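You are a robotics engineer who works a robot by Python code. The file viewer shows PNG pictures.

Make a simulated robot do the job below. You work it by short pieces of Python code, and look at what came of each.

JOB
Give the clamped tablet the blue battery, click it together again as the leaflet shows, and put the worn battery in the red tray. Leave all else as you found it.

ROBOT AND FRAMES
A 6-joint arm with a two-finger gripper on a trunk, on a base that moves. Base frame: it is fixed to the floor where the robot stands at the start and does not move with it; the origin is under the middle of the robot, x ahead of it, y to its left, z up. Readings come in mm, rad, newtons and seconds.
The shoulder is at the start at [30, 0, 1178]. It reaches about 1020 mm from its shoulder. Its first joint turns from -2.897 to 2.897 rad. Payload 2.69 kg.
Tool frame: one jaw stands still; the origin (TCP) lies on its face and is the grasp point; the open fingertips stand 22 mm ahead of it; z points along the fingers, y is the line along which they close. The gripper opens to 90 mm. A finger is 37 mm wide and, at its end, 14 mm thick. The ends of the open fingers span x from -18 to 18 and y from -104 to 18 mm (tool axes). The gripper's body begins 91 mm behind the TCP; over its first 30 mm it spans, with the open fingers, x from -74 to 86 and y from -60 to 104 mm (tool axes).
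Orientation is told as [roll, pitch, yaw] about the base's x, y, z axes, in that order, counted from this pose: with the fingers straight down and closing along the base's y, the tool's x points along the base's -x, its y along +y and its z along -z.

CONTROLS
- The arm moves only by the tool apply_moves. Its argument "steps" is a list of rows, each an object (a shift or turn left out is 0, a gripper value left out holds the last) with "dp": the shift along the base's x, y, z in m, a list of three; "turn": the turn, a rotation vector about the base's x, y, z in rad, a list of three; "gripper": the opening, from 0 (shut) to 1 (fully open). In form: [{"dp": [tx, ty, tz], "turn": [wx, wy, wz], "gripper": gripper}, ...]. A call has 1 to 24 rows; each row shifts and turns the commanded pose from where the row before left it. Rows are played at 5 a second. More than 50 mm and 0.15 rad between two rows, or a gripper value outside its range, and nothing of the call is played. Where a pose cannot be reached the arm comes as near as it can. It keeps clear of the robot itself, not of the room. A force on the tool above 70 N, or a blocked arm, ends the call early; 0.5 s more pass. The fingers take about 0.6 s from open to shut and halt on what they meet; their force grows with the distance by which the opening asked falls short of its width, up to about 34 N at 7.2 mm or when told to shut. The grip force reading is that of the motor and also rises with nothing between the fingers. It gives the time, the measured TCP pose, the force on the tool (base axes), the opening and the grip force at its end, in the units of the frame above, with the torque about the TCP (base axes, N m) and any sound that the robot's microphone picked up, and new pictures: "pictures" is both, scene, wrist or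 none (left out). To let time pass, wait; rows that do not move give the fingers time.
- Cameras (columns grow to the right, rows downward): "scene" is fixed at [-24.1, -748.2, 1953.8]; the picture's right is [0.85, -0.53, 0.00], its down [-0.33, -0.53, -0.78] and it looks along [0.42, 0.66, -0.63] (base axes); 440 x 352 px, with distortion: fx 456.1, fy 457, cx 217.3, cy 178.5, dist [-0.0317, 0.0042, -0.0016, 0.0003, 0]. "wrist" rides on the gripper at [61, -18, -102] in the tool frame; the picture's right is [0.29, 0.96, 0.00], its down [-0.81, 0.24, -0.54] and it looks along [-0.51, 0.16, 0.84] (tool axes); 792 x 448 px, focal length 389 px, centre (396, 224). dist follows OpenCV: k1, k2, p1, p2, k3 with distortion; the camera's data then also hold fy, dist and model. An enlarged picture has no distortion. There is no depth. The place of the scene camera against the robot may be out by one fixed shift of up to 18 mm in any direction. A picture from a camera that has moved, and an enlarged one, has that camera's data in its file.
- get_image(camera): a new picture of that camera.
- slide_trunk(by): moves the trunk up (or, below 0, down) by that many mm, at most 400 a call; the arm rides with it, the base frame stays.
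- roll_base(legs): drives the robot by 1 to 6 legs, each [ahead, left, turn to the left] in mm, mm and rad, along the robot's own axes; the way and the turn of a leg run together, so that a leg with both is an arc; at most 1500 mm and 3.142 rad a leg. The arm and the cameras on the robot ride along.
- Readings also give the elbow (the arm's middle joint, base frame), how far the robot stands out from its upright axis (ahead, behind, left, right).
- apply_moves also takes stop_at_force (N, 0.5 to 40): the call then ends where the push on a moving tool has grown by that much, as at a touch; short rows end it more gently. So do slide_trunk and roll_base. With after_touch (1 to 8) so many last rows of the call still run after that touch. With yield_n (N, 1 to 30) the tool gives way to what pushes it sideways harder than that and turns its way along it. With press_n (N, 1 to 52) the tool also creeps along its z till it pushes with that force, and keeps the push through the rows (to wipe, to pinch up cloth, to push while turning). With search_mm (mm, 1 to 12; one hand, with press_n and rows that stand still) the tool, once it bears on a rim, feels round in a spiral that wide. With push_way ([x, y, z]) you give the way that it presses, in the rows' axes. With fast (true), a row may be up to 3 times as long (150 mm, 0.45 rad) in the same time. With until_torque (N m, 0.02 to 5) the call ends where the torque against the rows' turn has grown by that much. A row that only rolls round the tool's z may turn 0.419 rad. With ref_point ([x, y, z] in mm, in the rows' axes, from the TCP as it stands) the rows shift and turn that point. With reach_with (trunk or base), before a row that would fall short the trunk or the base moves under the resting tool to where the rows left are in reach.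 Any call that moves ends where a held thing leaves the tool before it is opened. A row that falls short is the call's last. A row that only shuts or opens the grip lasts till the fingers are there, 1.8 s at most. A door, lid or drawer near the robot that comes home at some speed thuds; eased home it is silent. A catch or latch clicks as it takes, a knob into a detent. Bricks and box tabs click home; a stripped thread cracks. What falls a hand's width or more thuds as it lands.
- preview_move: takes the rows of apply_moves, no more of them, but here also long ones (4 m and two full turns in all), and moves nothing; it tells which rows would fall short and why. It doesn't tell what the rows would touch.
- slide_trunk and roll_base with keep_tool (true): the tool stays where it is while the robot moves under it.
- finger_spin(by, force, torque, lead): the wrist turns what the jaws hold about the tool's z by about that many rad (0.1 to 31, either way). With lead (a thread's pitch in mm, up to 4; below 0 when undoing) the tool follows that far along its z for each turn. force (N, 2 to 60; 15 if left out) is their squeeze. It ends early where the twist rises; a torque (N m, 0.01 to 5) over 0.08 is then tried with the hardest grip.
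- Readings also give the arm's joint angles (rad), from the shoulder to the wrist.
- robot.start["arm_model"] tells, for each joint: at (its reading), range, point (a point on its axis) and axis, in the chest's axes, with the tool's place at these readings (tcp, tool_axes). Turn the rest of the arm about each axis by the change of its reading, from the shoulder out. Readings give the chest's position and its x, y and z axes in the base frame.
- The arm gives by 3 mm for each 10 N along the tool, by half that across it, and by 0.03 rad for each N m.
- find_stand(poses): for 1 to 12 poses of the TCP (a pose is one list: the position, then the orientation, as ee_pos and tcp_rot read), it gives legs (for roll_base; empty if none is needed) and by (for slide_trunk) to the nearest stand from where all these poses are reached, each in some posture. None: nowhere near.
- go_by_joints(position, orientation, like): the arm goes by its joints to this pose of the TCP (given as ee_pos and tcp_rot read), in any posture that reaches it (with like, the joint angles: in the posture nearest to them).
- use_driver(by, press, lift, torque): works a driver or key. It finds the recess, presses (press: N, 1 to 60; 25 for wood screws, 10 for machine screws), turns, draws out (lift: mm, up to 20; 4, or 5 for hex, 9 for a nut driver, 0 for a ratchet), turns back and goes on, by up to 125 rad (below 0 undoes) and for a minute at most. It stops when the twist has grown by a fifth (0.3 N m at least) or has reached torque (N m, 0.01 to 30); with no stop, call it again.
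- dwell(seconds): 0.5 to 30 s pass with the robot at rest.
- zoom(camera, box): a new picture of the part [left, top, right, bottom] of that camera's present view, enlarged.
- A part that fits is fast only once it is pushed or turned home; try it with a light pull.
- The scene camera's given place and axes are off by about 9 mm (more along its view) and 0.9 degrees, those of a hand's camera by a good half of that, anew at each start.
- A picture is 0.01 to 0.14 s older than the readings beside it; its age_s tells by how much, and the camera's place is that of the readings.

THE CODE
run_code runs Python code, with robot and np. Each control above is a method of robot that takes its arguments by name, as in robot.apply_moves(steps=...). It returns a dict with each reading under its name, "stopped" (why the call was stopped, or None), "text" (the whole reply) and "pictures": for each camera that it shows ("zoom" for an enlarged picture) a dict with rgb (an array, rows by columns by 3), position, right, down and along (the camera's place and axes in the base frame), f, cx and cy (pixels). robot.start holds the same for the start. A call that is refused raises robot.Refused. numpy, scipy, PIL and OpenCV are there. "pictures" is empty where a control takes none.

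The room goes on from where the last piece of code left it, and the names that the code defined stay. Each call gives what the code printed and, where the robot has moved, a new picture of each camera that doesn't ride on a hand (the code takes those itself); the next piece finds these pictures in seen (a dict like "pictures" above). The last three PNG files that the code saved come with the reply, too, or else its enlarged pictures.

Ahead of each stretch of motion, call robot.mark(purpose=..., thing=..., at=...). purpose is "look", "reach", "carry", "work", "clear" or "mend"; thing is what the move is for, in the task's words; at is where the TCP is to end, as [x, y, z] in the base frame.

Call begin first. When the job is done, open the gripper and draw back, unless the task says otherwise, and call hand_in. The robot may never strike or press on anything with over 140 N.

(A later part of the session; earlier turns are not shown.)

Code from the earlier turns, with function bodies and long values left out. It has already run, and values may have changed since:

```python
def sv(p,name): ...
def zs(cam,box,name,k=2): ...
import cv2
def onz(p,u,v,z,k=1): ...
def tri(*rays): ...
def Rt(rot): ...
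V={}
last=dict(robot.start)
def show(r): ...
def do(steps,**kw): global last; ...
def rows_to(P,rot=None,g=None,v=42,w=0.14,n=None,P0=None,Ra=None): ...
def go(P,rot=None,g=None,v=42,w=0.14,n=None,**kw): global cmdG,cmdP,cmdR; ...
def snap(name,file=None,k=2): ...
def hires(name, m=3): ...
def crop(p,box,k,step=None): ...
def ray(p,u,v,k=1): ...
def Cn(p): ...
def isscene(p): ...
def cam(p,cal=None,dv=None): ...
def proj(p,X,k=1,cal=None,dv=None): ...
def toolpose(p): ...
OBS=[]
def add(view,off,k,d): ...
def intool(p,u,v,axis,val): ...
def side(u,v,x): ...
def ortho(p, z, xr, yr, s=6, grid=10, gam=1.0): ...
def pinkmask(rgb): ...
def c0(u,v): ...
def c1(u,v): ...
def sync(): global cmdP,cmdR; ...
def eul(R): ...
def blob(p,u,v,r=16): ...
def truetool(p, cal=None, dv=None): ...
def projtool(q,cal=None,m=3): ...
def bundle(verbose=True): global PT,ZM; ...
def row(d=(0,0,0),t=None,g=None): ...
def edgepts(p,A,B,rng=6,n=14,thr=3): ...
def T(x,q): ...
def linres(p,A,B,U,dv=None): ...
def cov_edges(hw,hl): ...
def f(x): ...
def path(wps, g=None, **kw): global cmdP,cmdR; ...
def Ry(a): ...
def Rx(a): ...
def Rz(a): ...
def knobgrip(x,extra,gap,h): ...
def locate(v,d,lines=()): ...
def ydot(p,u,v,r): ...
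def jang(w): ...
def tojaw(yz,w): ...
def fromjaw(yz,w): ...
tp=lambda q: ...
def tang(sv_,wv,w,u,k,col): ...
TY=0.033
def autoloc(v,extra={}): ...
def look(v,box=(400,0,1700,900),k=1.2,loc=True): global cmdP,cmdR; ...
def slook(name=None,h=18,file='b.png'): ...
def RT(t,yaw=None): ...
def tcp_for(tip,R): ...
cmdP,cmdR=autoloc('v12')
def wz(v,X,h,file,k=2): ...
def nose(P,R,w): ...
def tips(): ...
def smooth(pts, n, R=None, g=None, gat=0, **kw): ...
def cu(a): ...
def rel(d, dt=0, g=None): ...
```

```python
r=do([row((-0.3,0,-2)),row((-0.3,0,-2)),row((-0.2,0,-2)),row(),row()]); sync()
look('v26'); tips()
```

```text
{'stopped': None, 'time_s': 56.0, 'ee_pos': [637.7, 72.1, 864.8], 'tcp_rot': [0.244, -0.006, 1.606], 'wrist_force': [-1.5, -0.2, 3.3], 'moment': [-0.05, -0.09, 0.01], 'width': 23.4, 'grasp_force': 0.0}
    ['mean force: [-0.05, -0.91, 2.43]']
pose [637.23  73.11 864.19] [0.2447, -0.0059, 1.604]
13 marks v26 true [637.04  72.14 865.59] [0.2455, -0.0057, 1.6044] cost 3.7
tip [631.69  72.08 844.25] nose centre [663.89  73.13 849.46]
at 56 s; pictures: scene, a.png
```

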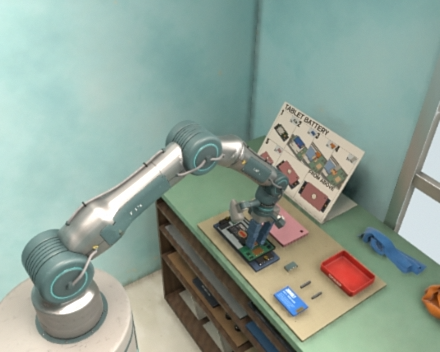

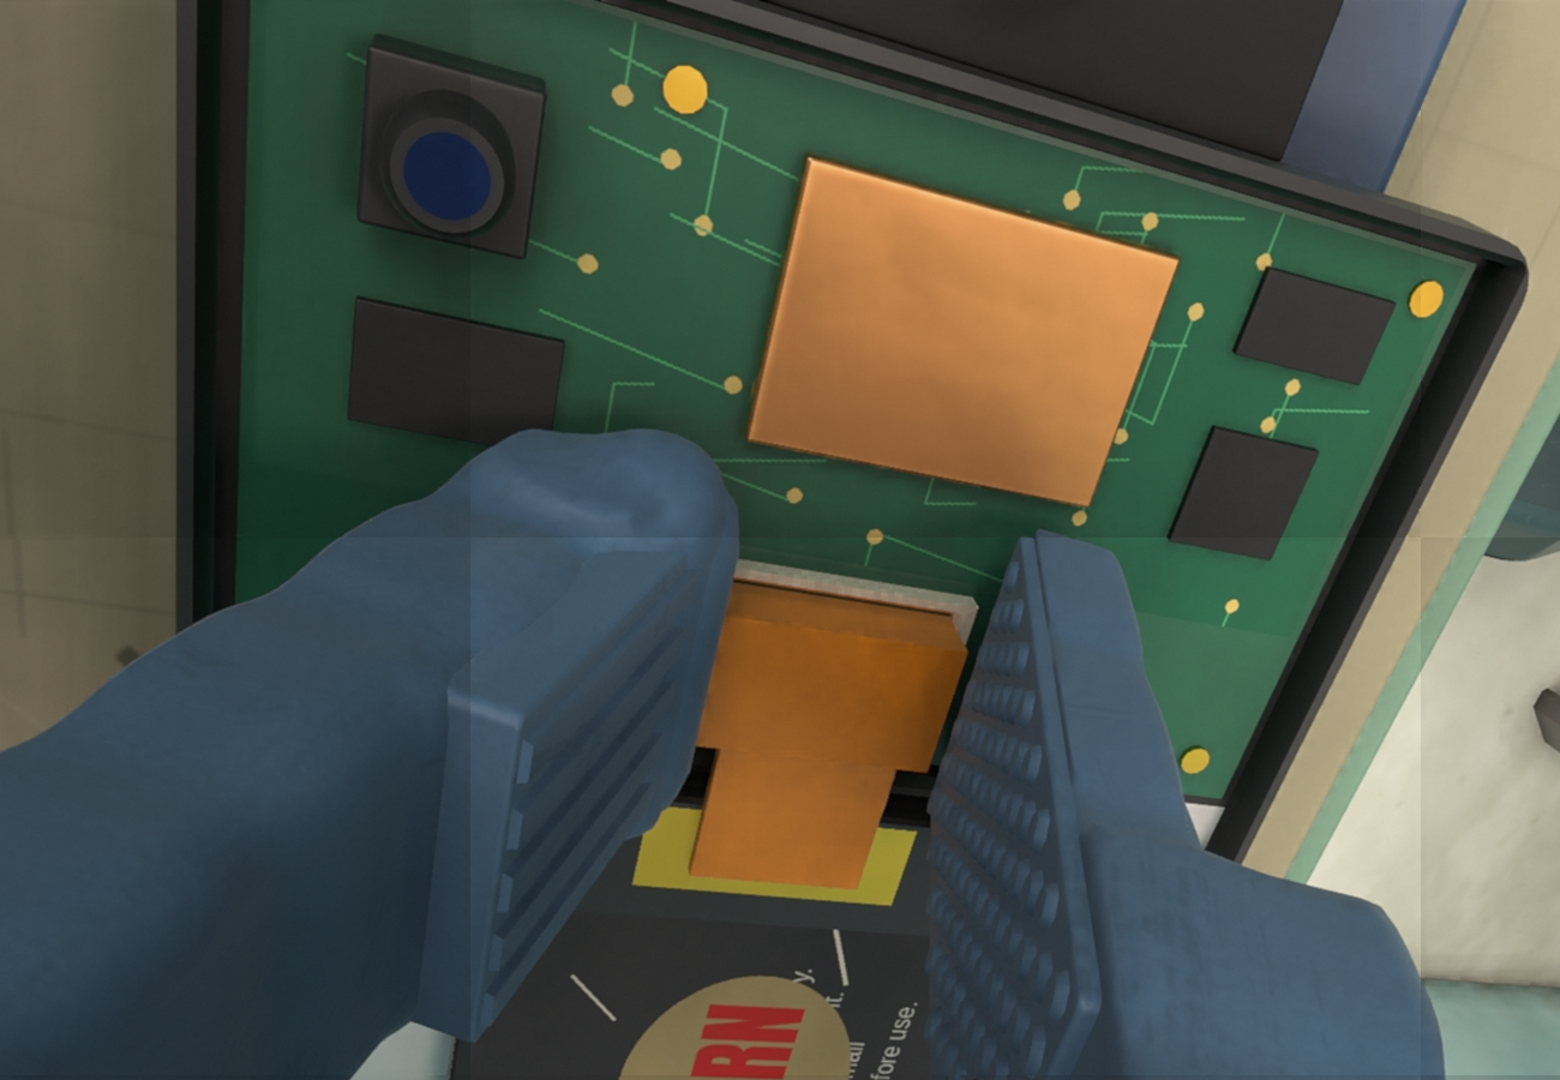

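```python
r=do([row((0.4,0,-0.8)),row(g=20.5),row(),row()]); sync()
look('v27'); tips()
```

```text
{'stopped': None, 'time_s': 56.9, 'ee_pos': [637.5, 72.3, 865.7], 'tcp_rot': [0.242, -0.004, 1.602], 'wrist_force': [-1.2, -2.5, 7.7], 'moment': [-0.02, -0.17, -0.05], 'width': 20.3, 'grasp_force': 0.1}
    ['mean force: [-1.49, -1.88, 5.95]']
pose [636.76  72.46 864.99] [0.2423, -0.0042, 1.6041]
12 marks v27 true [638.15  72.37 865.5 ] [0.242, -0.0042, 1.6032] cost 2.9
tip [632.88  72.29 844.14] nose centre [662.16  73.21 850.76]
at 57 s; pictures: scene, a.png
```

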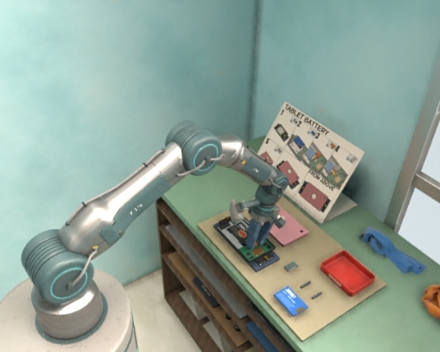

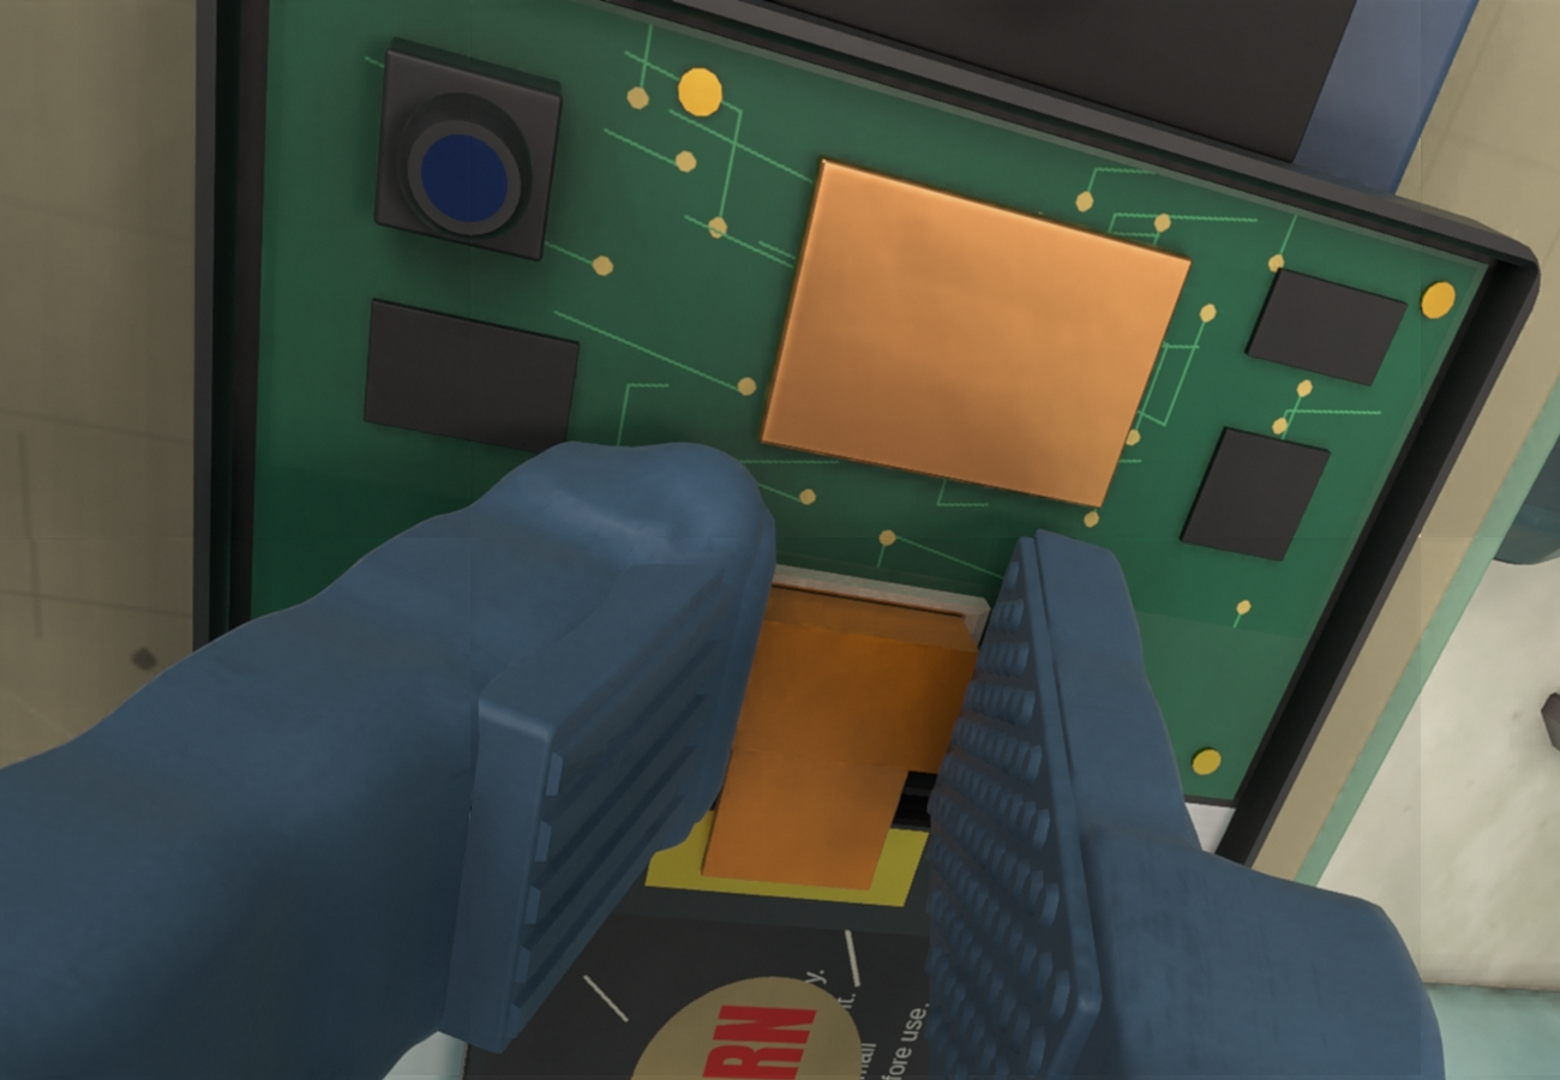

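```python
for v,w,a,b in[('v27',20.3,(551,737),(500,1051)),('v26',23.4,(521,722),(474,1041)),('v20',15.4,(594,752),(538,1069)),('v15',39.4,(373,670),(349,996))]:
    print(v,tojaw(intool(V[v],*cu(a),0,13.2)[1:],w),tojaw(intool(V[v],*cu(b),0,-13.2)[1:],w))
print('v7',tojaw(intool(V['v7'],617/.6,420/.6,0,13.2)[1:],.2),tojaw(intool(V['v7'],577/.6,576/.6,0,-13.2)[1:],.2))
for v,us in[('v26',[(691,874),(858,888),(967,648),(927,772)]),('v27',[(702,875),(869,889),(977,650),(938,773)])]: print(v,[onz(V[v],*cu(u),847.5) for u in us])
z=wz('v27',[645,76,846],30,'a.png'); slook(h=12)
print(last['text'])
```

```text
v27 [-42.06 -28.18] [-42.23 -27.44]
v26 [-42.29 -27.87] [-42.29 -27.51]
v20 [-42.37 -27.83] [-42.26 -27.49]
v15 [-42.1  -27.63] [-41.94 -27.2 ]
v7 [-40.7  -28.26] [-40.65 -27.78]
v26 [array([652.95,  99.19, 847.5 ]), array([635.27,  98.55, 847.5 ]), array([633.28,  68.76, 847.5 ]), array([632.59,  83.11, 847.5 ])]
v27 [array([653.06,  99.29, 847.5 ]), array([635.31,  98.62, 847.5 ]), array([633.45,  68.94, 847.5 ]), array([632.66,  83.17, 847.5 ])]
time_s: 56.9
ee_pos: [637.5, 72.3, 865.7]
tcp_rot: [0.242, -0.004, 1.602]
wrist_force: [-1.2, -2.5, 7.7]
mean force: [-1.49, -1.88, 5.95]
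moment: [-0.02, -0.17, -0.05]
width: 20.3
grasp_force: 0.1
joint angles: [-0.11, 1.068, 0.0, 1.297, 0.026, 1.014, -1.511]
elbow: [400.8, 43.3, 1337.5]
joints allow a turn about the tool's z of: [4.538, -1.396]
trunk travel left (down, up): [-246.0, 294.0]
robot x, y, heading: [0.0, 0.3, 0.003]
stands out: [747.0, 270.0, 270.0, 270.0]
chest position: [4.4, 0.9, 1177.9]
chest axes: [[1.0, -0.0001, -0.0033], [0.0001, 1.0, -0.0001], [0.0033, 0.0001, 1.0]]
at 57 s; pictures: a.png, b.png
```

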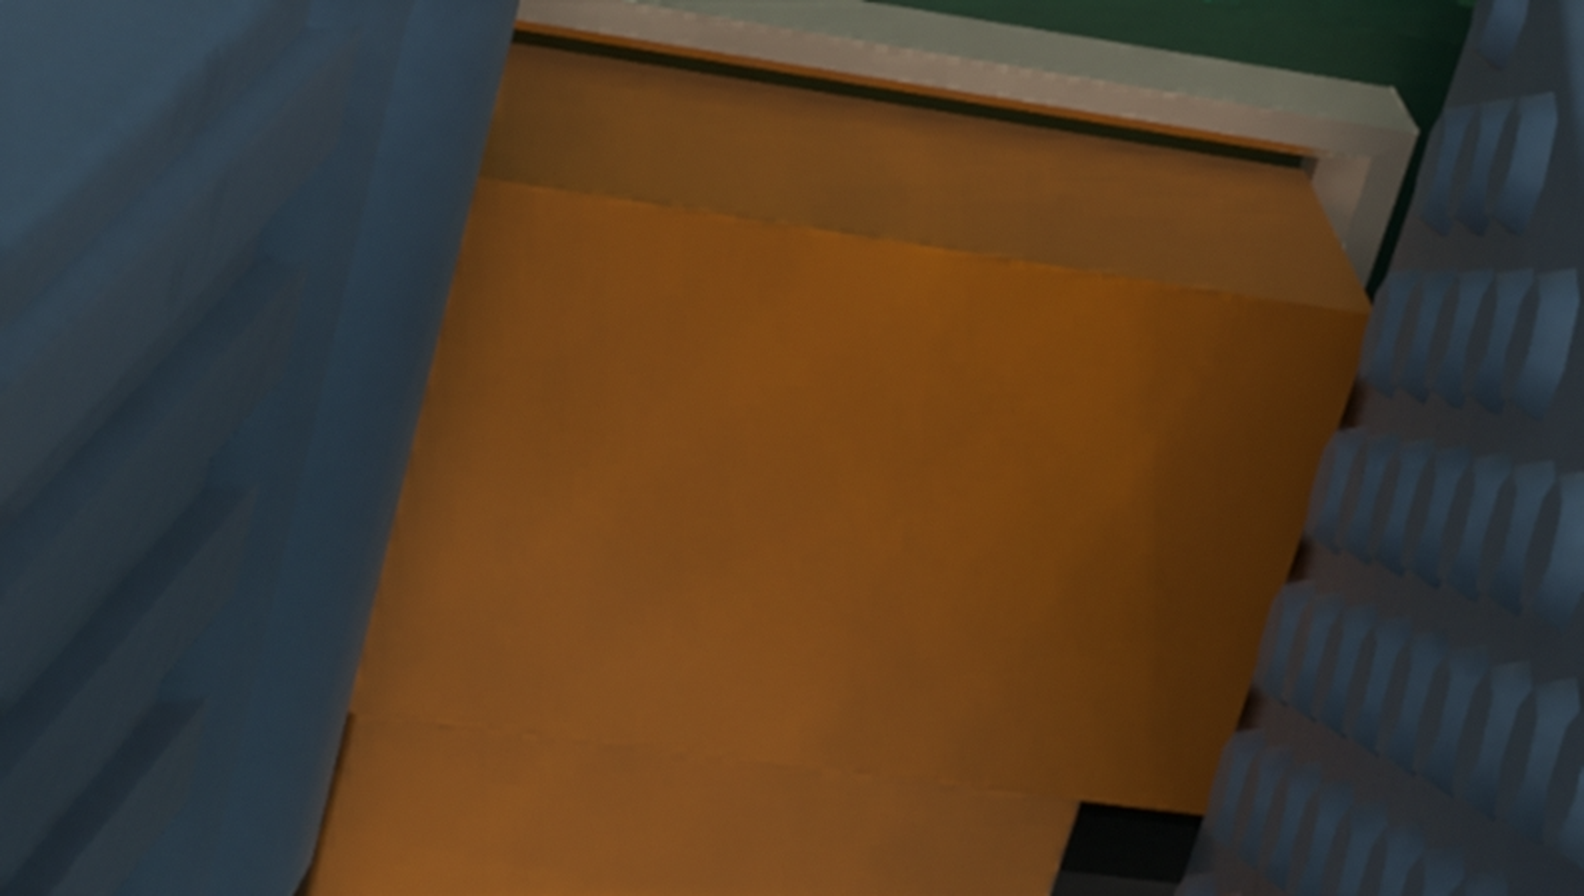

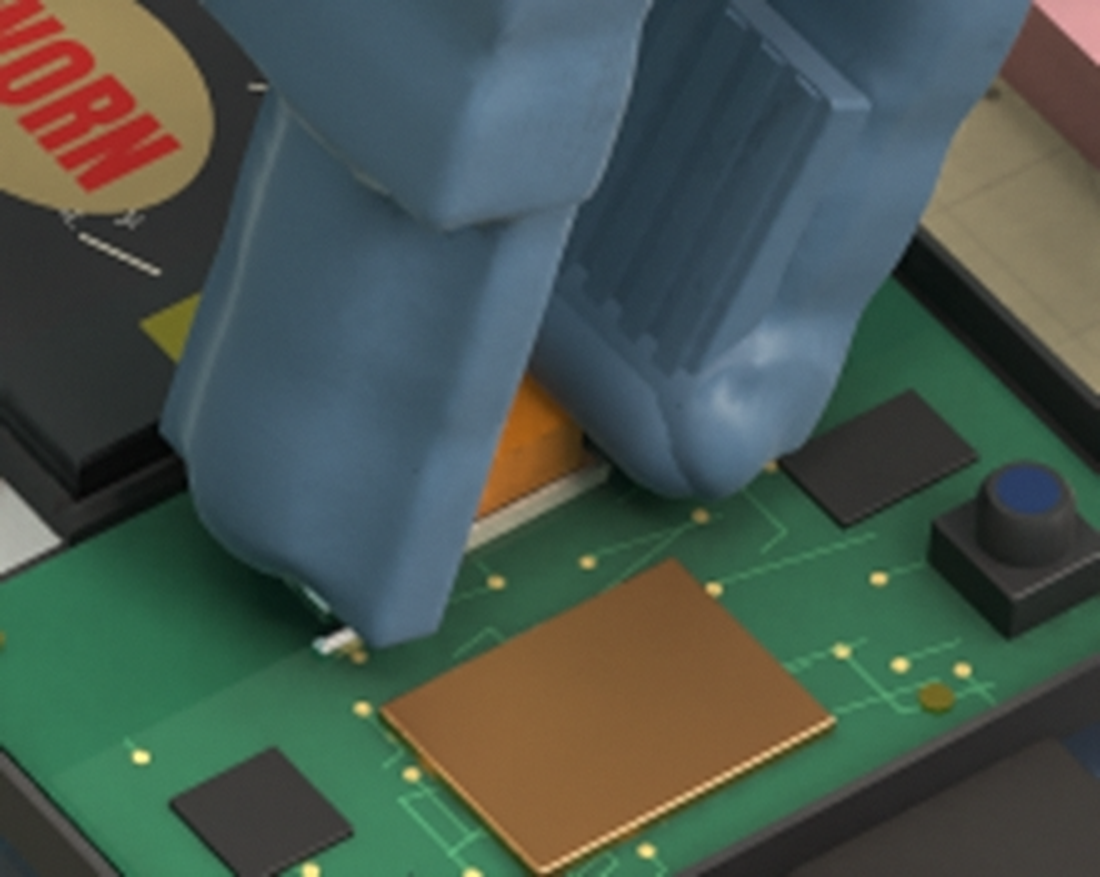

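```python
Y2=TY-np.pi/2
for t in(0.22,0.24,0.26):
    R=RT(t,Y2); P=tcp_for([644.15,99.0,844.9],R); print(t,P,[nose(P,R,w) for w in(32,28.3)])
RQ=RT(0.25,Y2)
robot.mark(purpose='mend',thing='orange battery plug',at=tcp_for([644.15,99.0,844.9],RQ).tolist())
r=do([row((-0.5,0,5)),row((0,0,6),g=32.5)]); sync()
r=smooth([cmdP+[0,5,10],tcp_for([644.1,100.6,865],RQ),tcp_for([644.1,100.6,852],RQ)],14,RQ)
look('v28'); slook(); tips()
```

```text
0.22 [644.31  94.2  866.37] [array([645.48,  58.78, 848.08]), array([645.36,  62.31, 849.21])]
0.24 [644.32  93.77 866.27] [array([645.48,  58.73, 847.28]), array([645.36,  62.23, 848.47])]
0.26 [644.34  93.35 866.16] [array([645.48,  58.69, 846.47]), array([645.37,  62.17, 847.74])]
{'stopped': None, 'time_s': 58.1, 'ee_pos': [638.1, 72.6, 874.0], 'tcp_rot': [0.248, -0.005, 1.603], 'wrist_force': [0.6, -0.5, -0.2], 'moment': [-0.01, -0.01, 0.01], 'width': 31.9, 'grasp_force': 0.1}
pose [638.62  71.96 874.32] [0.2472, -0.0062, 1.6035]
Traceback (most recent call last):
  File "code52", line 8, in <module>
    r=smooth([cmdP+[0,5,10],tcp_for([644.1,100.6,865],RQ),tcp_for([644.1,100.6,852],RQ)],14,RQ)
  File "code39", line 9, in smooth
    r=do([row(Q[i+1]-Q[i],rv*(s[i+1]-s[i]),g if i>=gat else None) for i in range(n)],**kw); sync(); return r
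  File "code8", line 10, in do
    r=robot.apply_moves(steps=steps,**kw); last=r; LOG.append(r); show(r); return r
Refused: row 7 steps farther than a row can; nothing moved
at 58 s; pictures: scene
```

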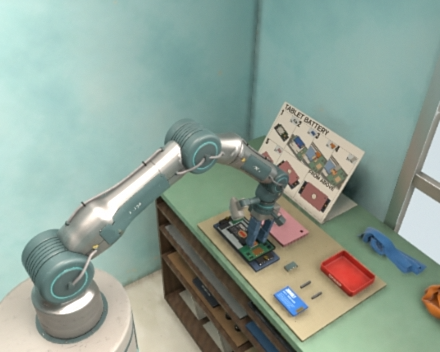

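```python
r=smooth([cmdP+[0,3,14],tcp_for([644.1,100.6,868],RQ),tcp_for([644.1,100.6,853],RQ)],16,RQ)
look('v28',(200,0,1700,1000),1.05); slook(); tips()
```

```text
{'stopped': None, 'time_s': 61.8, 'ee_pos': [641.3, 95.4, 873.7], 'tcp_rot': [0.249, 0.001, 0.034], 'wrist_force': [-0.2, -0.7, 0.5], 'moment': [0.01, 0.01, -0.04], 'width': 31.9, 'grasp_force': 0.0}
pose [641.9   95.03 873.18] [0.2473, 0.0011, 0.0322]
6 marks v28 true [641.    95.81 872.91] [0.2478, 0.0016, 0.0326] cost 2.1
tip [640.79 101.2  851.58] nose centre [642.11  61.01 853.68]
at 62 s; pictures: scene, a.png, b.png
```

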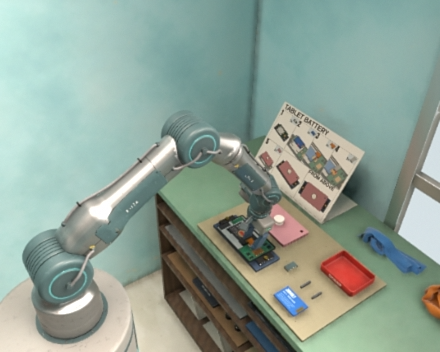

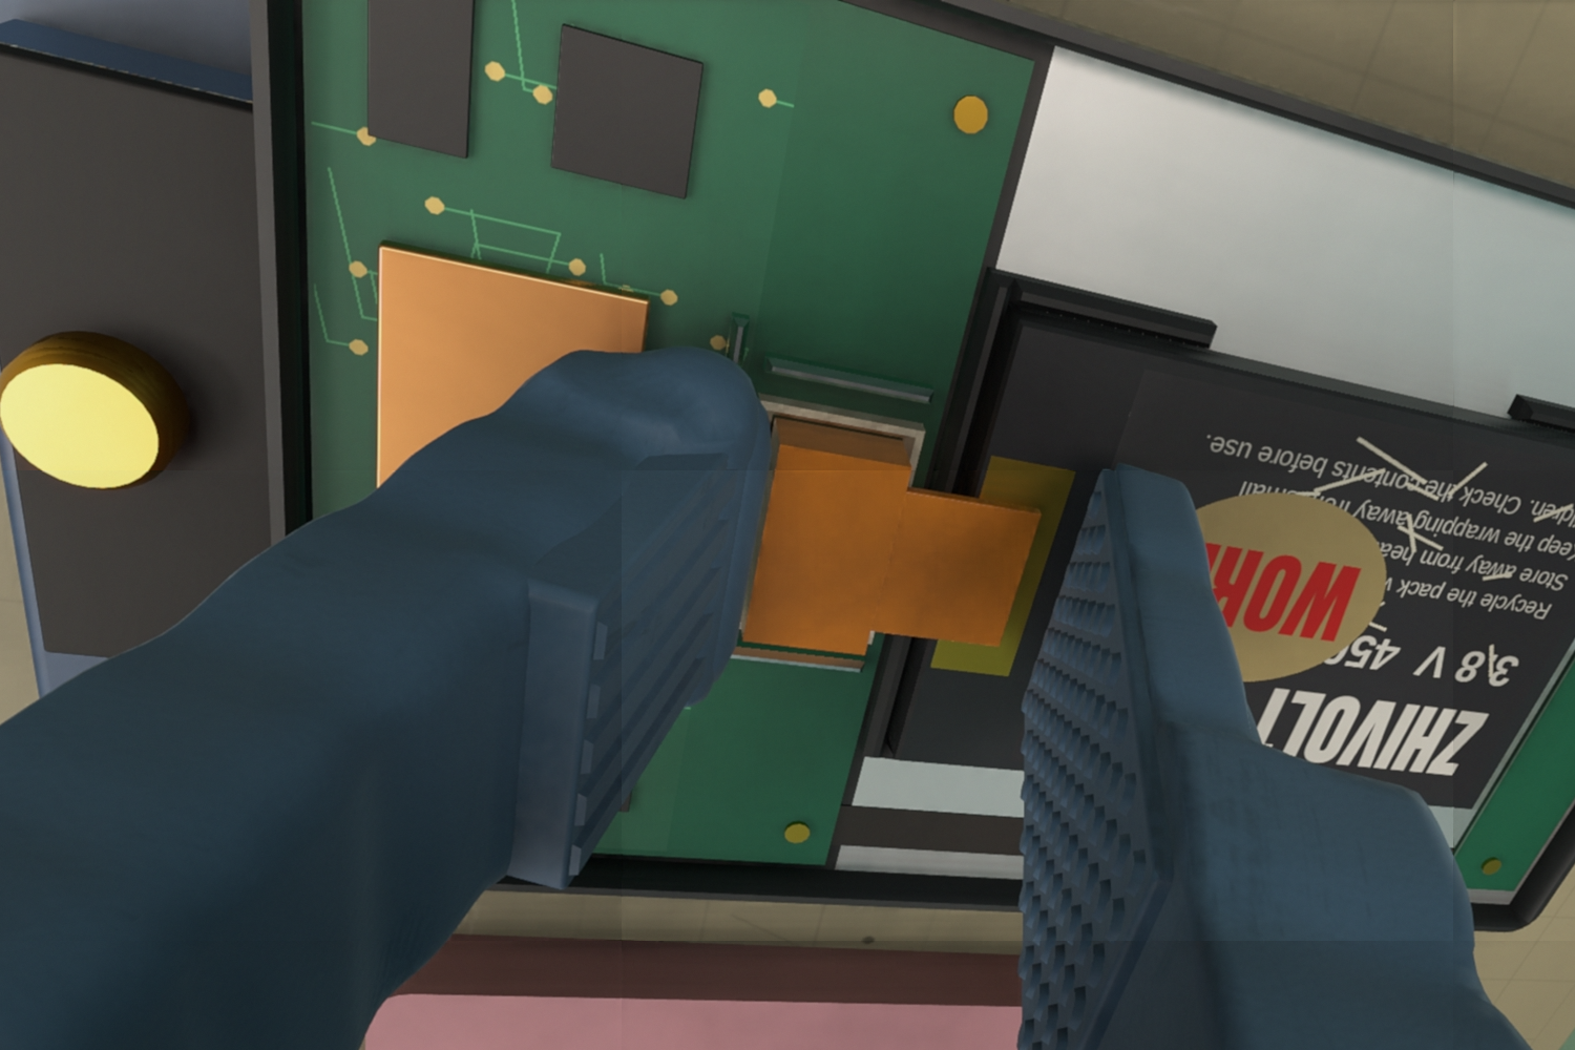

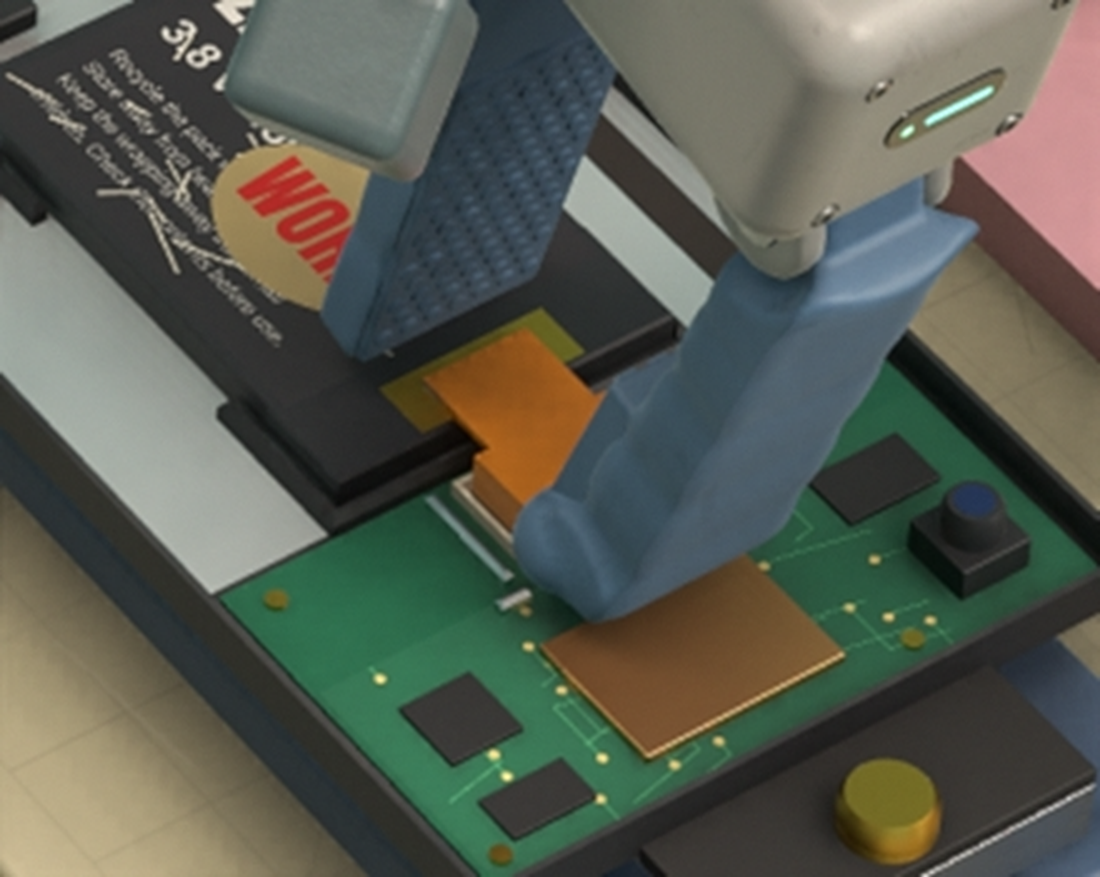

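```python
def dots(v,rr=13):
    p=V[v]; d={}
    for i in range(1,21):
        if i==13: continue
        n='p%d'%i; u=proj(p,PT[n]); H,W=p['rgb'].shape[:2]
        if not(30<u[0]<W-30 and 30<u[1]<H-30): continue
        x0,y0=int(u[0])-30,int(u[1])-30; a=p['rgb'][y0:y0+60,x0:x0+60].astype(float)
        m=((a[...,0]>a[...,1]*0.95)&(a[...,0]>110)&(a[...,0]>a[...,2]*1.3)).astype('u1')
        k,lab,stt,cen=cv2.connectedComponentsWithStats(m)
        c=[cen[j]+[x0+.5,y0+.5] for j in range(1,k) if 50<stt[j,4]<450 and max(stt[j,2:4])<26 and stt[j,4]>0.62*max(stt[j,2:4])**2]
        c=[x for x in c if np.linalg.norm(x-u)<rr]
        if c: d[n]=min(c,key=lambda x:np.linalg.norm(x-u))
    return d
for v in('v14','v18','v28'): add(v,(0,0),1,dots(v))
add('v28',(200,0),1.05,dict(m1=(797,833),gA=(1009,676),gB=(1074,471),tA=(1000,646),tB=(1038,513),m3=(970,115),qB=(777,445),qC=(911,467),qD=(866,655),qA=(742,641)))
add('v18',(400,0),1.2,dict(gA=(599,791),gB=(846,822),tA=(652,782),tB=(812,803),qB=(907,569),qC=(875,689),qD=(648,654)))
add('v14',(400,0),1.2,dict(hA=(519,528),hB=(970,618),hC=(908,808),hD=(490,743),gA=(541,857),gB=(811,895)))
add('zT3',(0,0),2.5,dict(m3=(193,505))); add('zP',(0,0),2.5,dict(qA=(555,372),qB=(430,434),qC=(372,377),qD=(497,314)))
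bundle(False)
for n in 'hA hB hC hD qA qB qC qD tA tB gA gB bA bB bC bD m1 m3 p1 p20 lens cA cB knob'.split(): print(n,PT[n],[(v,(proj(V[v],PT[n])-u).round(1).tolist()) for v,m,u in OBS if m==n])
cmdP,cmdR=truetool(V['v28']); print(cmdP,eul(cmdR)); tips()
```

```text
cost 55.7 w [-1.75  1.43  0.03] [ 1.52 -1.27  5.74] sd [0.42 0.39 0.84] [1.48 1.55 1.8 ] s [-2.36 -2.8  -1.69] [  5.98   4.34 -14.93] zm.. [812.42  14.5  -45.29   1.54] 0.8016688136447062
hA [665.59  65.83 849.21] [('v12', [0.1, 0.1]), ('zT3', [0.5, -0.1]), ('v14', [0.2, 0.2])]
hB [625.22  64.37 849.23] [('v12', [-0.1, -0.0]), ('zT3', [-0.1, 0.6]), ('v14', [-0.2, 0.2])]
hC [624.21  86.14 849.2 ] [('v12', [-0.9, -0.2]), ('zT3', [0.3, 0.1]), ('v14', [0.9, 0.5])]
hD [664.81  87.53 849.22] [('v12', [-0.4, 0.9]), ('zT3', [-0.1, 0.1]), ('v14', [0.2, -0.7])]
qA [657.54  69.53 847.21] [('v28', [0.0, -0.1]), ('zP', [0.1, -0.1])]
qB [633.41  68.48 847.56] [('v28', [0.3, 0.6]), ('v18', [0.4, -0.2]), ('zP', [-0.1, 0.4])]
qC [632.62  82.59 847.81] [('v28', [0.1, 0.1]), ('v18', [0.1, -0.0]), ('zP', [0.0, 0.1])]
qD [656.67  83.66 847.7 ] [('v28', [-0.4, -0.2]), ('v18', [-0.2, 0.3]), ('zP', [-0.1, -0.1])]
tA [652.99  99.3  847.25] [('v12', [-0.3, 0.5]), ('zT3', [-0.4, 0.6]), ('v28', [-1.1, -0.1]), ('v18', [-0.3, 0.9])]
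tB [635.1   98.43 847.36] [('v12', [-0.2, -0.9]), ('zT3', [0.3, 0.1]), ('v28', [1.1, 0.4]), ('v18', [0.6, -0.2])]
gA [658.04 102.61 845.28] [('v12', [-0.1, -0.1]), ('zT3', [-0.2, -0.0]), ('v11', [-0.5, 1.0]), ('v28', [-0.9, -0.9]), ('v18', [-0.3, -0.6]), ('v14', [0.1, -0.1])]
gB [630.   101.55 845.43] [('v12', [0.2, -0.7]), ('zT3', [-0.3, -0.1]), ('v28', [0.7, -0.3]), ('v18', [-0.0, -0.1]), ('v14', [-0.7, -0.6])]
bA [673.42  92.08 845.14] [('v12', [0.1, 1.4]), ('zT3', [-0.3, -2.1]), ('v11', [0.3, -2.0])]
bB [615.38  89.98 844.98] [('v12', [2.3, 0.5]), ('zT3', [2.0, -2.1])]
bC [613.71 180.5  845.41] [('v11', [-0.2, -0.6]), ('zT2', [-0.5, 0.0])]
bD [670.   182.82 845.19] [('v11', [0.3, 0.0]), ('zT2', [0.2, -0.7])]
m1 [690.71  83.76 840.23] [('v11', [0.2, -0.3]), ('zT3', [0.4, 0.2]), ('v28', [0.9, 0.0])]
m3 [598.79  80.51 840.37] [('v28', [0.1, -0.1]), ('zT3', [0.2, 0.0])]
p1 [672.88  31.76 839.72] [('v12', [0.1, -0.1]), ('zT3', [-0.1, -0.0]), ('v14', [0.0, -0.0]), ('v18', [-0.1, 0.0])]
p20 [602.93  61.72 839.69] [('v12', [-0.2, 0.0]), ('zT3', [-0.1, -0.0]), ('v14', [-0.0, 0.3]), ('v18', [0.0, 0.2]), ('v28', [-0.5, -0.0])]
lens [684.09  38.4  851.54] [('v0', [-0.1, -0.5]), ('zT', [-0.1, 0.1]), ('v12', [0.1, 0.1]), ('zT3', [0.3, -0.2])]
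cA [609.39 233.95 836.43] [('v0', [-0.8, 0.7]), ('v1', [0.0, 0.5]), ('v2', [-0.3, 0.0]), ('zG2', [-0.5, -0.6]), ('v3', [-0.5, -0.5]), ('v4', [0.8, -0.3]), ('v5', [0.3, 0.1])]
cB [669.24 236.24 836.48] [('v0', [-0.3, -0.4]), ('v1', [0.7, -0.4]), ('v2', [-0.5, -0.0]), ('zG2', [-0.2, 0.3]), ('v3', [0.5, 0.5]), ('v4', [-0.3, -0.3]), ('v5', [-0.5, -0.1])]
knob [643.77 116.65 868.38] [('v0', [-0.0, -0.3]), ('v2', [-0.0, -0.8]), ('zG2', [1.1, 1.3]), ('v3', [0.2, 0.3]), ('v4', [-0.2, 0.8]), ('v5', [-0.0, 0.2])]
[641.45  95.5  872.77] [0.2475, 0.0019, 0.0331]
tip [641.24 100.88 851.44] nose centre [642.57  60.69 853.55]
at 62 s; pictures: none, as the robot has not moved
```

```python
RQ=RT(0.258,Y2)
r=path([(tcp_for([644.0,100.3,848.5],RQ),RQ,1)])
r=do([row((0,0,-1))]*6,stop_at_force=2.5); sync()
look('v29',(200,0,1700,1000),1.05); slook(h=13); tips()
```

```text
{'stopped': None, 'time_s': 62.4, 'ee_pos': [645.5, 94.9, 869.7], 'tcp_rot': [0.254, -0.003, 0.034], 'wrist_force': [-0.4, -0.1, -0.2], 'moment': [0.01, -0.01, 0.01], 'width': 31.9, 'grasp_force': 0.1}
pose [645.44  95.03 868.41] [0.2569, -0.0025, 0.0335]
{'stopped': "stopped in row 6: the force on the tool changed by as much as was asked; the commanded pose now lies on the row's line, as far along as the tool got", 'time_s': 64.3, 'ee_pos': [644.5, 93.8, 866.9], 'tcp_rot': [0.252, -0.003, 0.034], 'wrist_force': [0.6, 0.7, 1.6], 'moment': [-0.02, 0.03, 0.02], 'width': 31.9, 'grasp_force': 0.1}
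    ["stopped in row 6: the force on the tool changed by as much as was asked; the commanded pose now lies on the row's line, as far along as the tool got"]
pose [644.78  93.65 867.43] [0.2547, -0.0043, 0.0322]
6 marks v29 true [644.08  93.99 866.87] [0.255, -0.0038, 0.0325] cost 1.3
tip [643.98  99.53 845.58] nose centre [645.28  59.32 847.38]
at 64 s; pictures: scene, a.png, b.png
```

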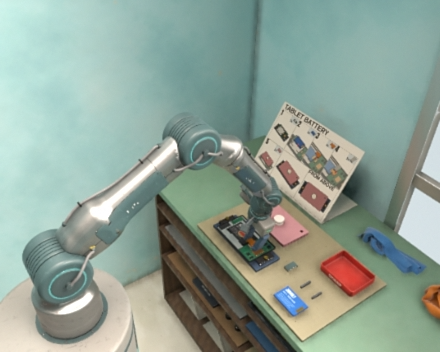

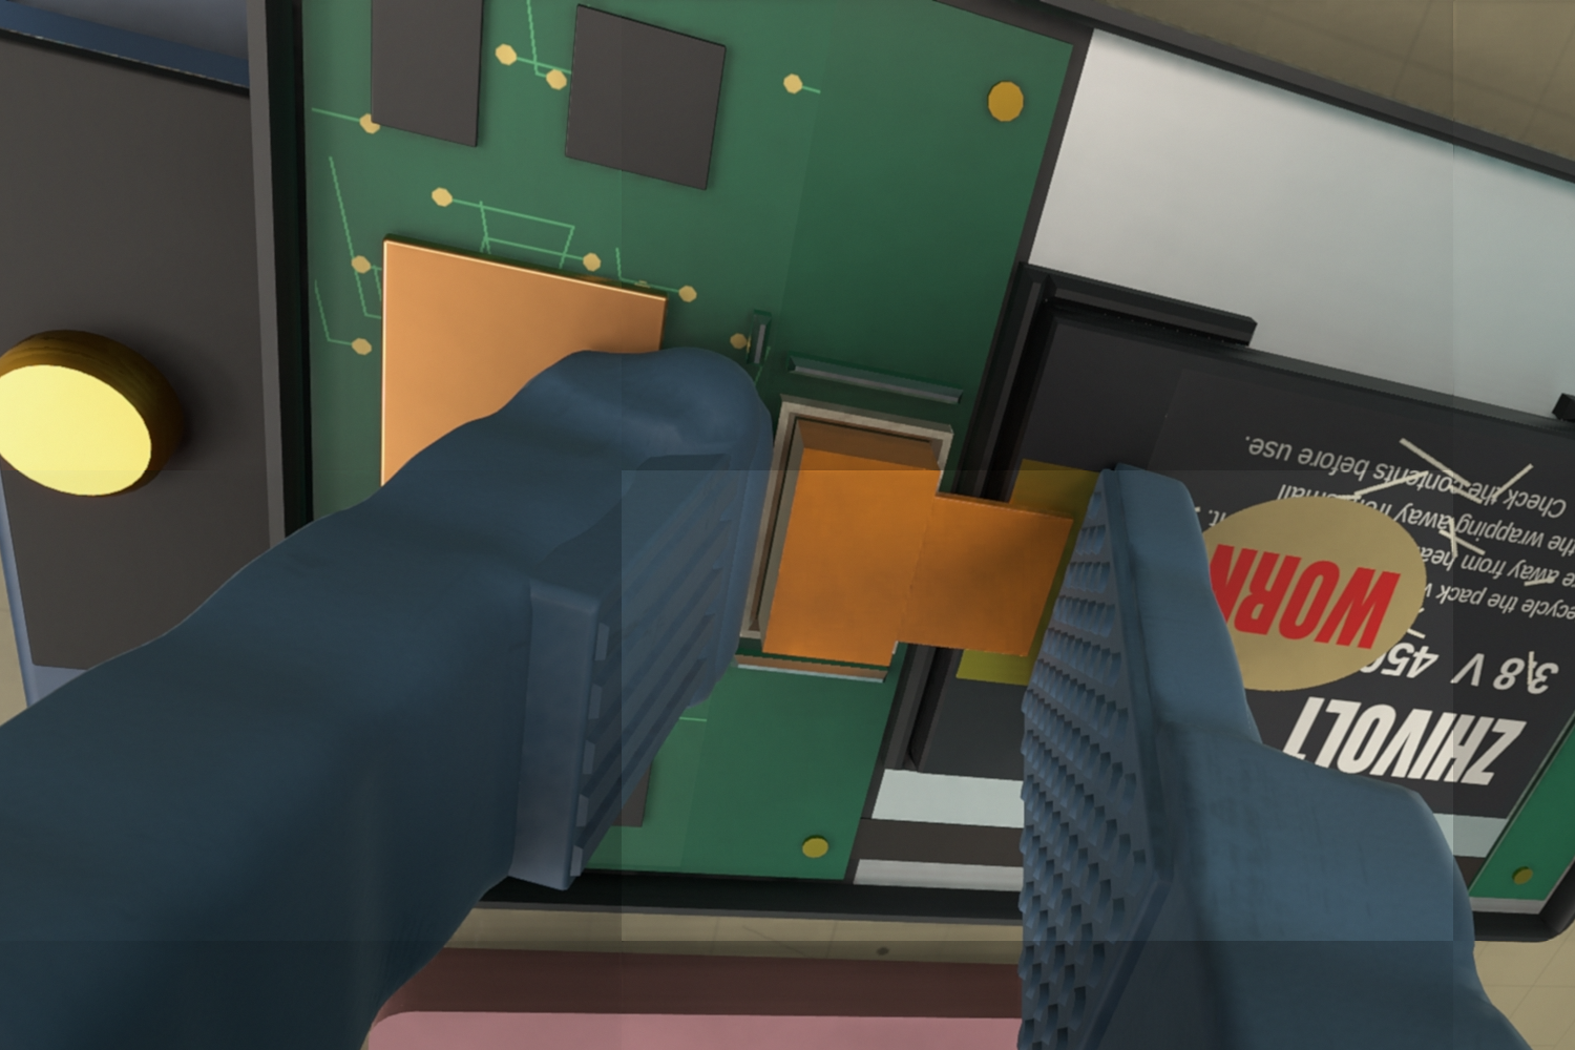

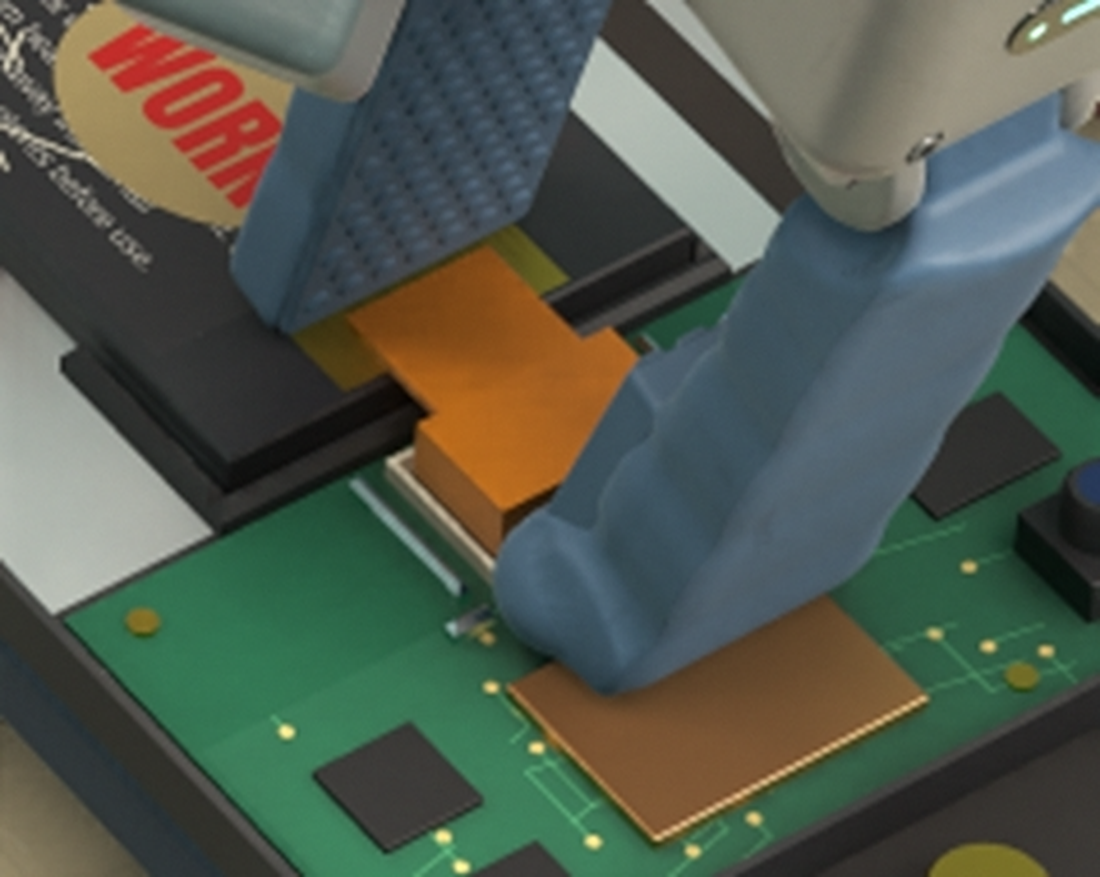

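```python
def rel(d,dt=0,g=None):
    rv=-cmdR[:,0]*dt; t=cmdR@[0,0,22]; return row(np.array(d,float)-np.cross(rv,t),rv,g)
r=do([rel((0,-0.4,-0.5),0.004,g=28.5),rel((0,-0.3,0),0.008),row(g=24.5),row(),row()]); sync()
look('v30',(200,0,1700,1000),1.05); slook(h=13); tips()
```

```text
{'stopped': None, 'time_s': 65.4, 'ee_pos': [646.0, 92.5, 871.2], 'tcp_rot': [0.265, -0.005, 0.035], 'wrist_force': [-2.9, -2.2, 9.8], 'moment': [-0.29, 0.09, 0.01], 'width': 23.9, 'grasp_force': 0.1}
    ['mean force: [-1.51, -2.12, 8.29]']
pose [645.25  92.06 870.35] [0.2645, -0.0042, 0.032]
8 marks v30 true [645.33  92.72 869.75] [0.265, -0.0041, 0.0324] cost 1.2
tip [645.23  98.48 848.52] nose centre [646.27  65.72 852.89]
at 65 s; pictures: scene, a.png, b.png
```

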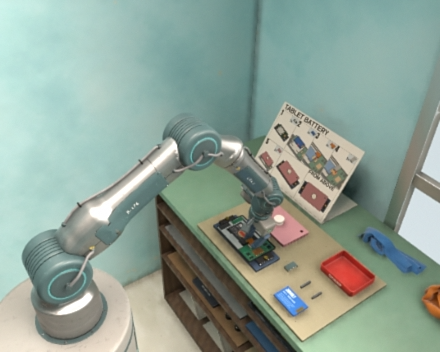

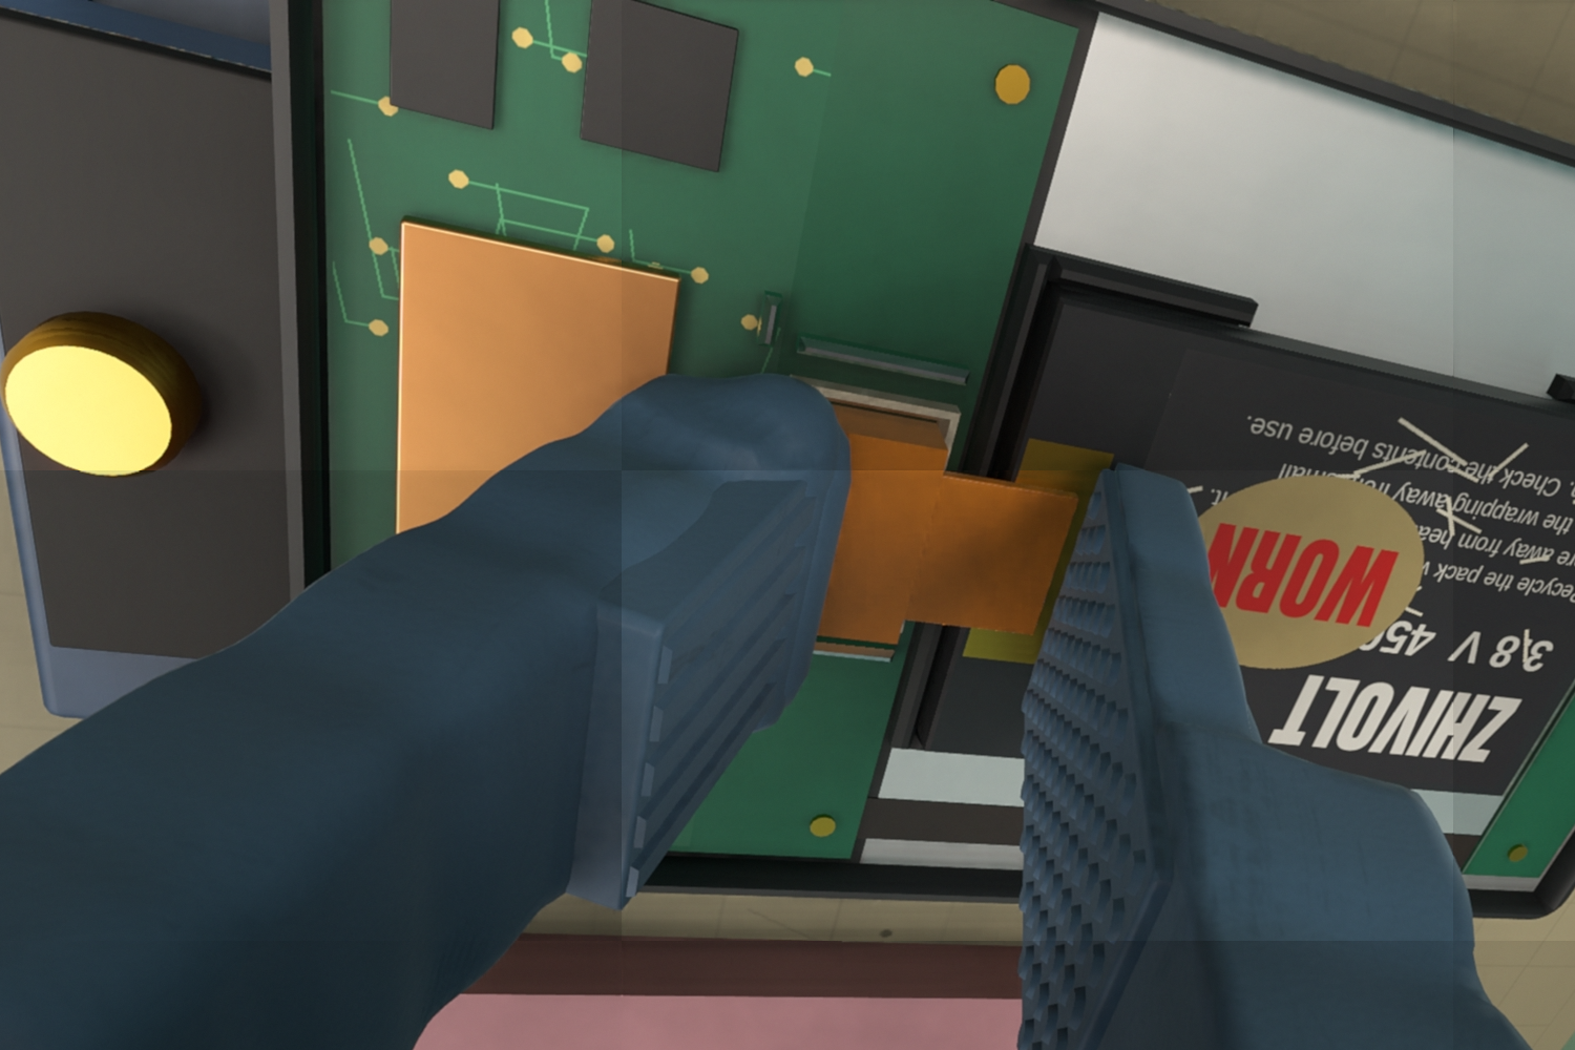

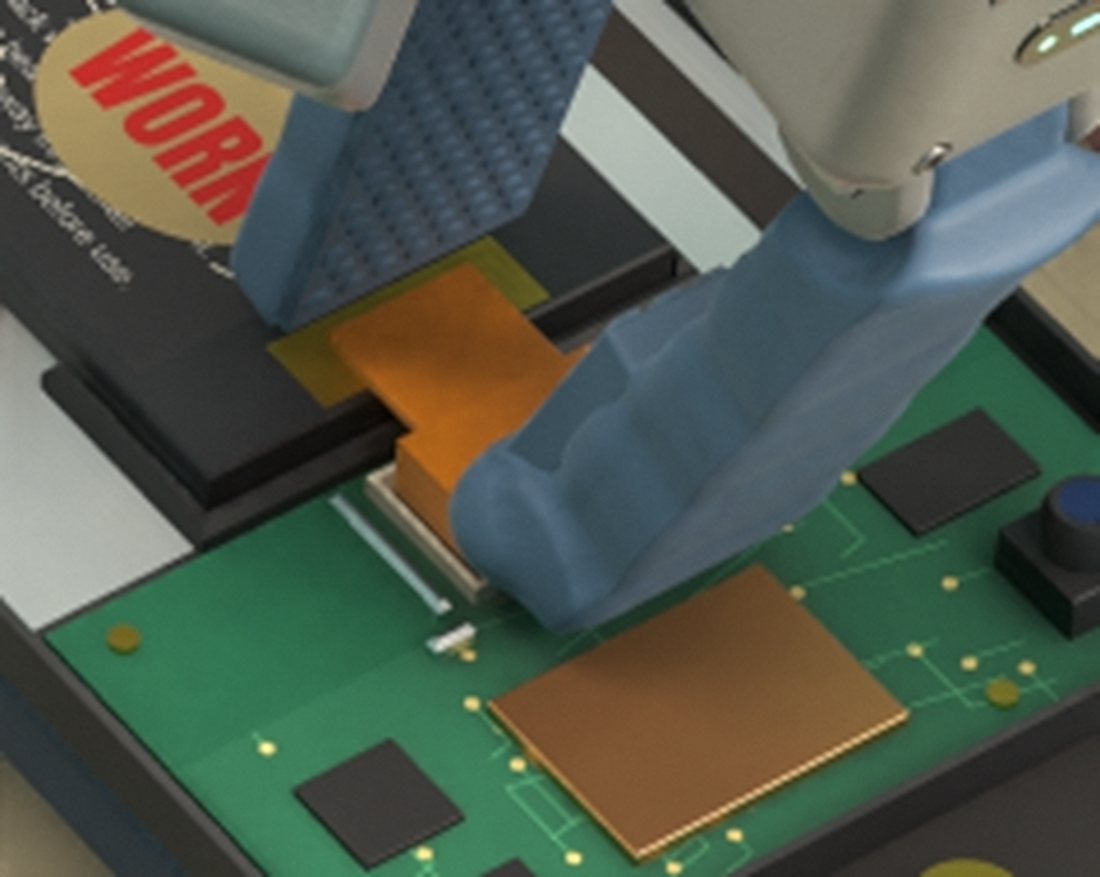

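```python
r=do([row((0,0.5,5.5),g=32.5),row((0,0.6,0)),row(),row((0,0,-2.5)),row((0,0,-2.5)),row((0,0,-2)),row(),row()]); sync()
look('v31',(200,0,1700,1000),1.05); tips(); z=wz('v31',[644,88,846],26,'b.png')
```

```text
{'stopped': None, 'time_s': 67.2, 'ee_pos': [645.7, 94.9, 866.3], 'tcp_rot': [0.266, 0.002, 0.03], 'wrist_force': [-2.1, -0.5, 6.0], 'moment': [-0.2, 0.02, -0.02], 'width': 31.8, 'grasp_force': 0.1}
    ['mean force: [-2.31, -0.85, 5.19]']
pose [644.77  93.97 867.42] [0.2657, 0.0036, 0.0307]
6 marks v31 true [645.57  94.66 866.62] [0.2661, 0.0033, 0.0306] cost 2.3
tip [645.33 100.44 845.4 ] nose centre [646.56  60.31 846.79]
at 67 s; pictures: scene, a.png, b.png
```

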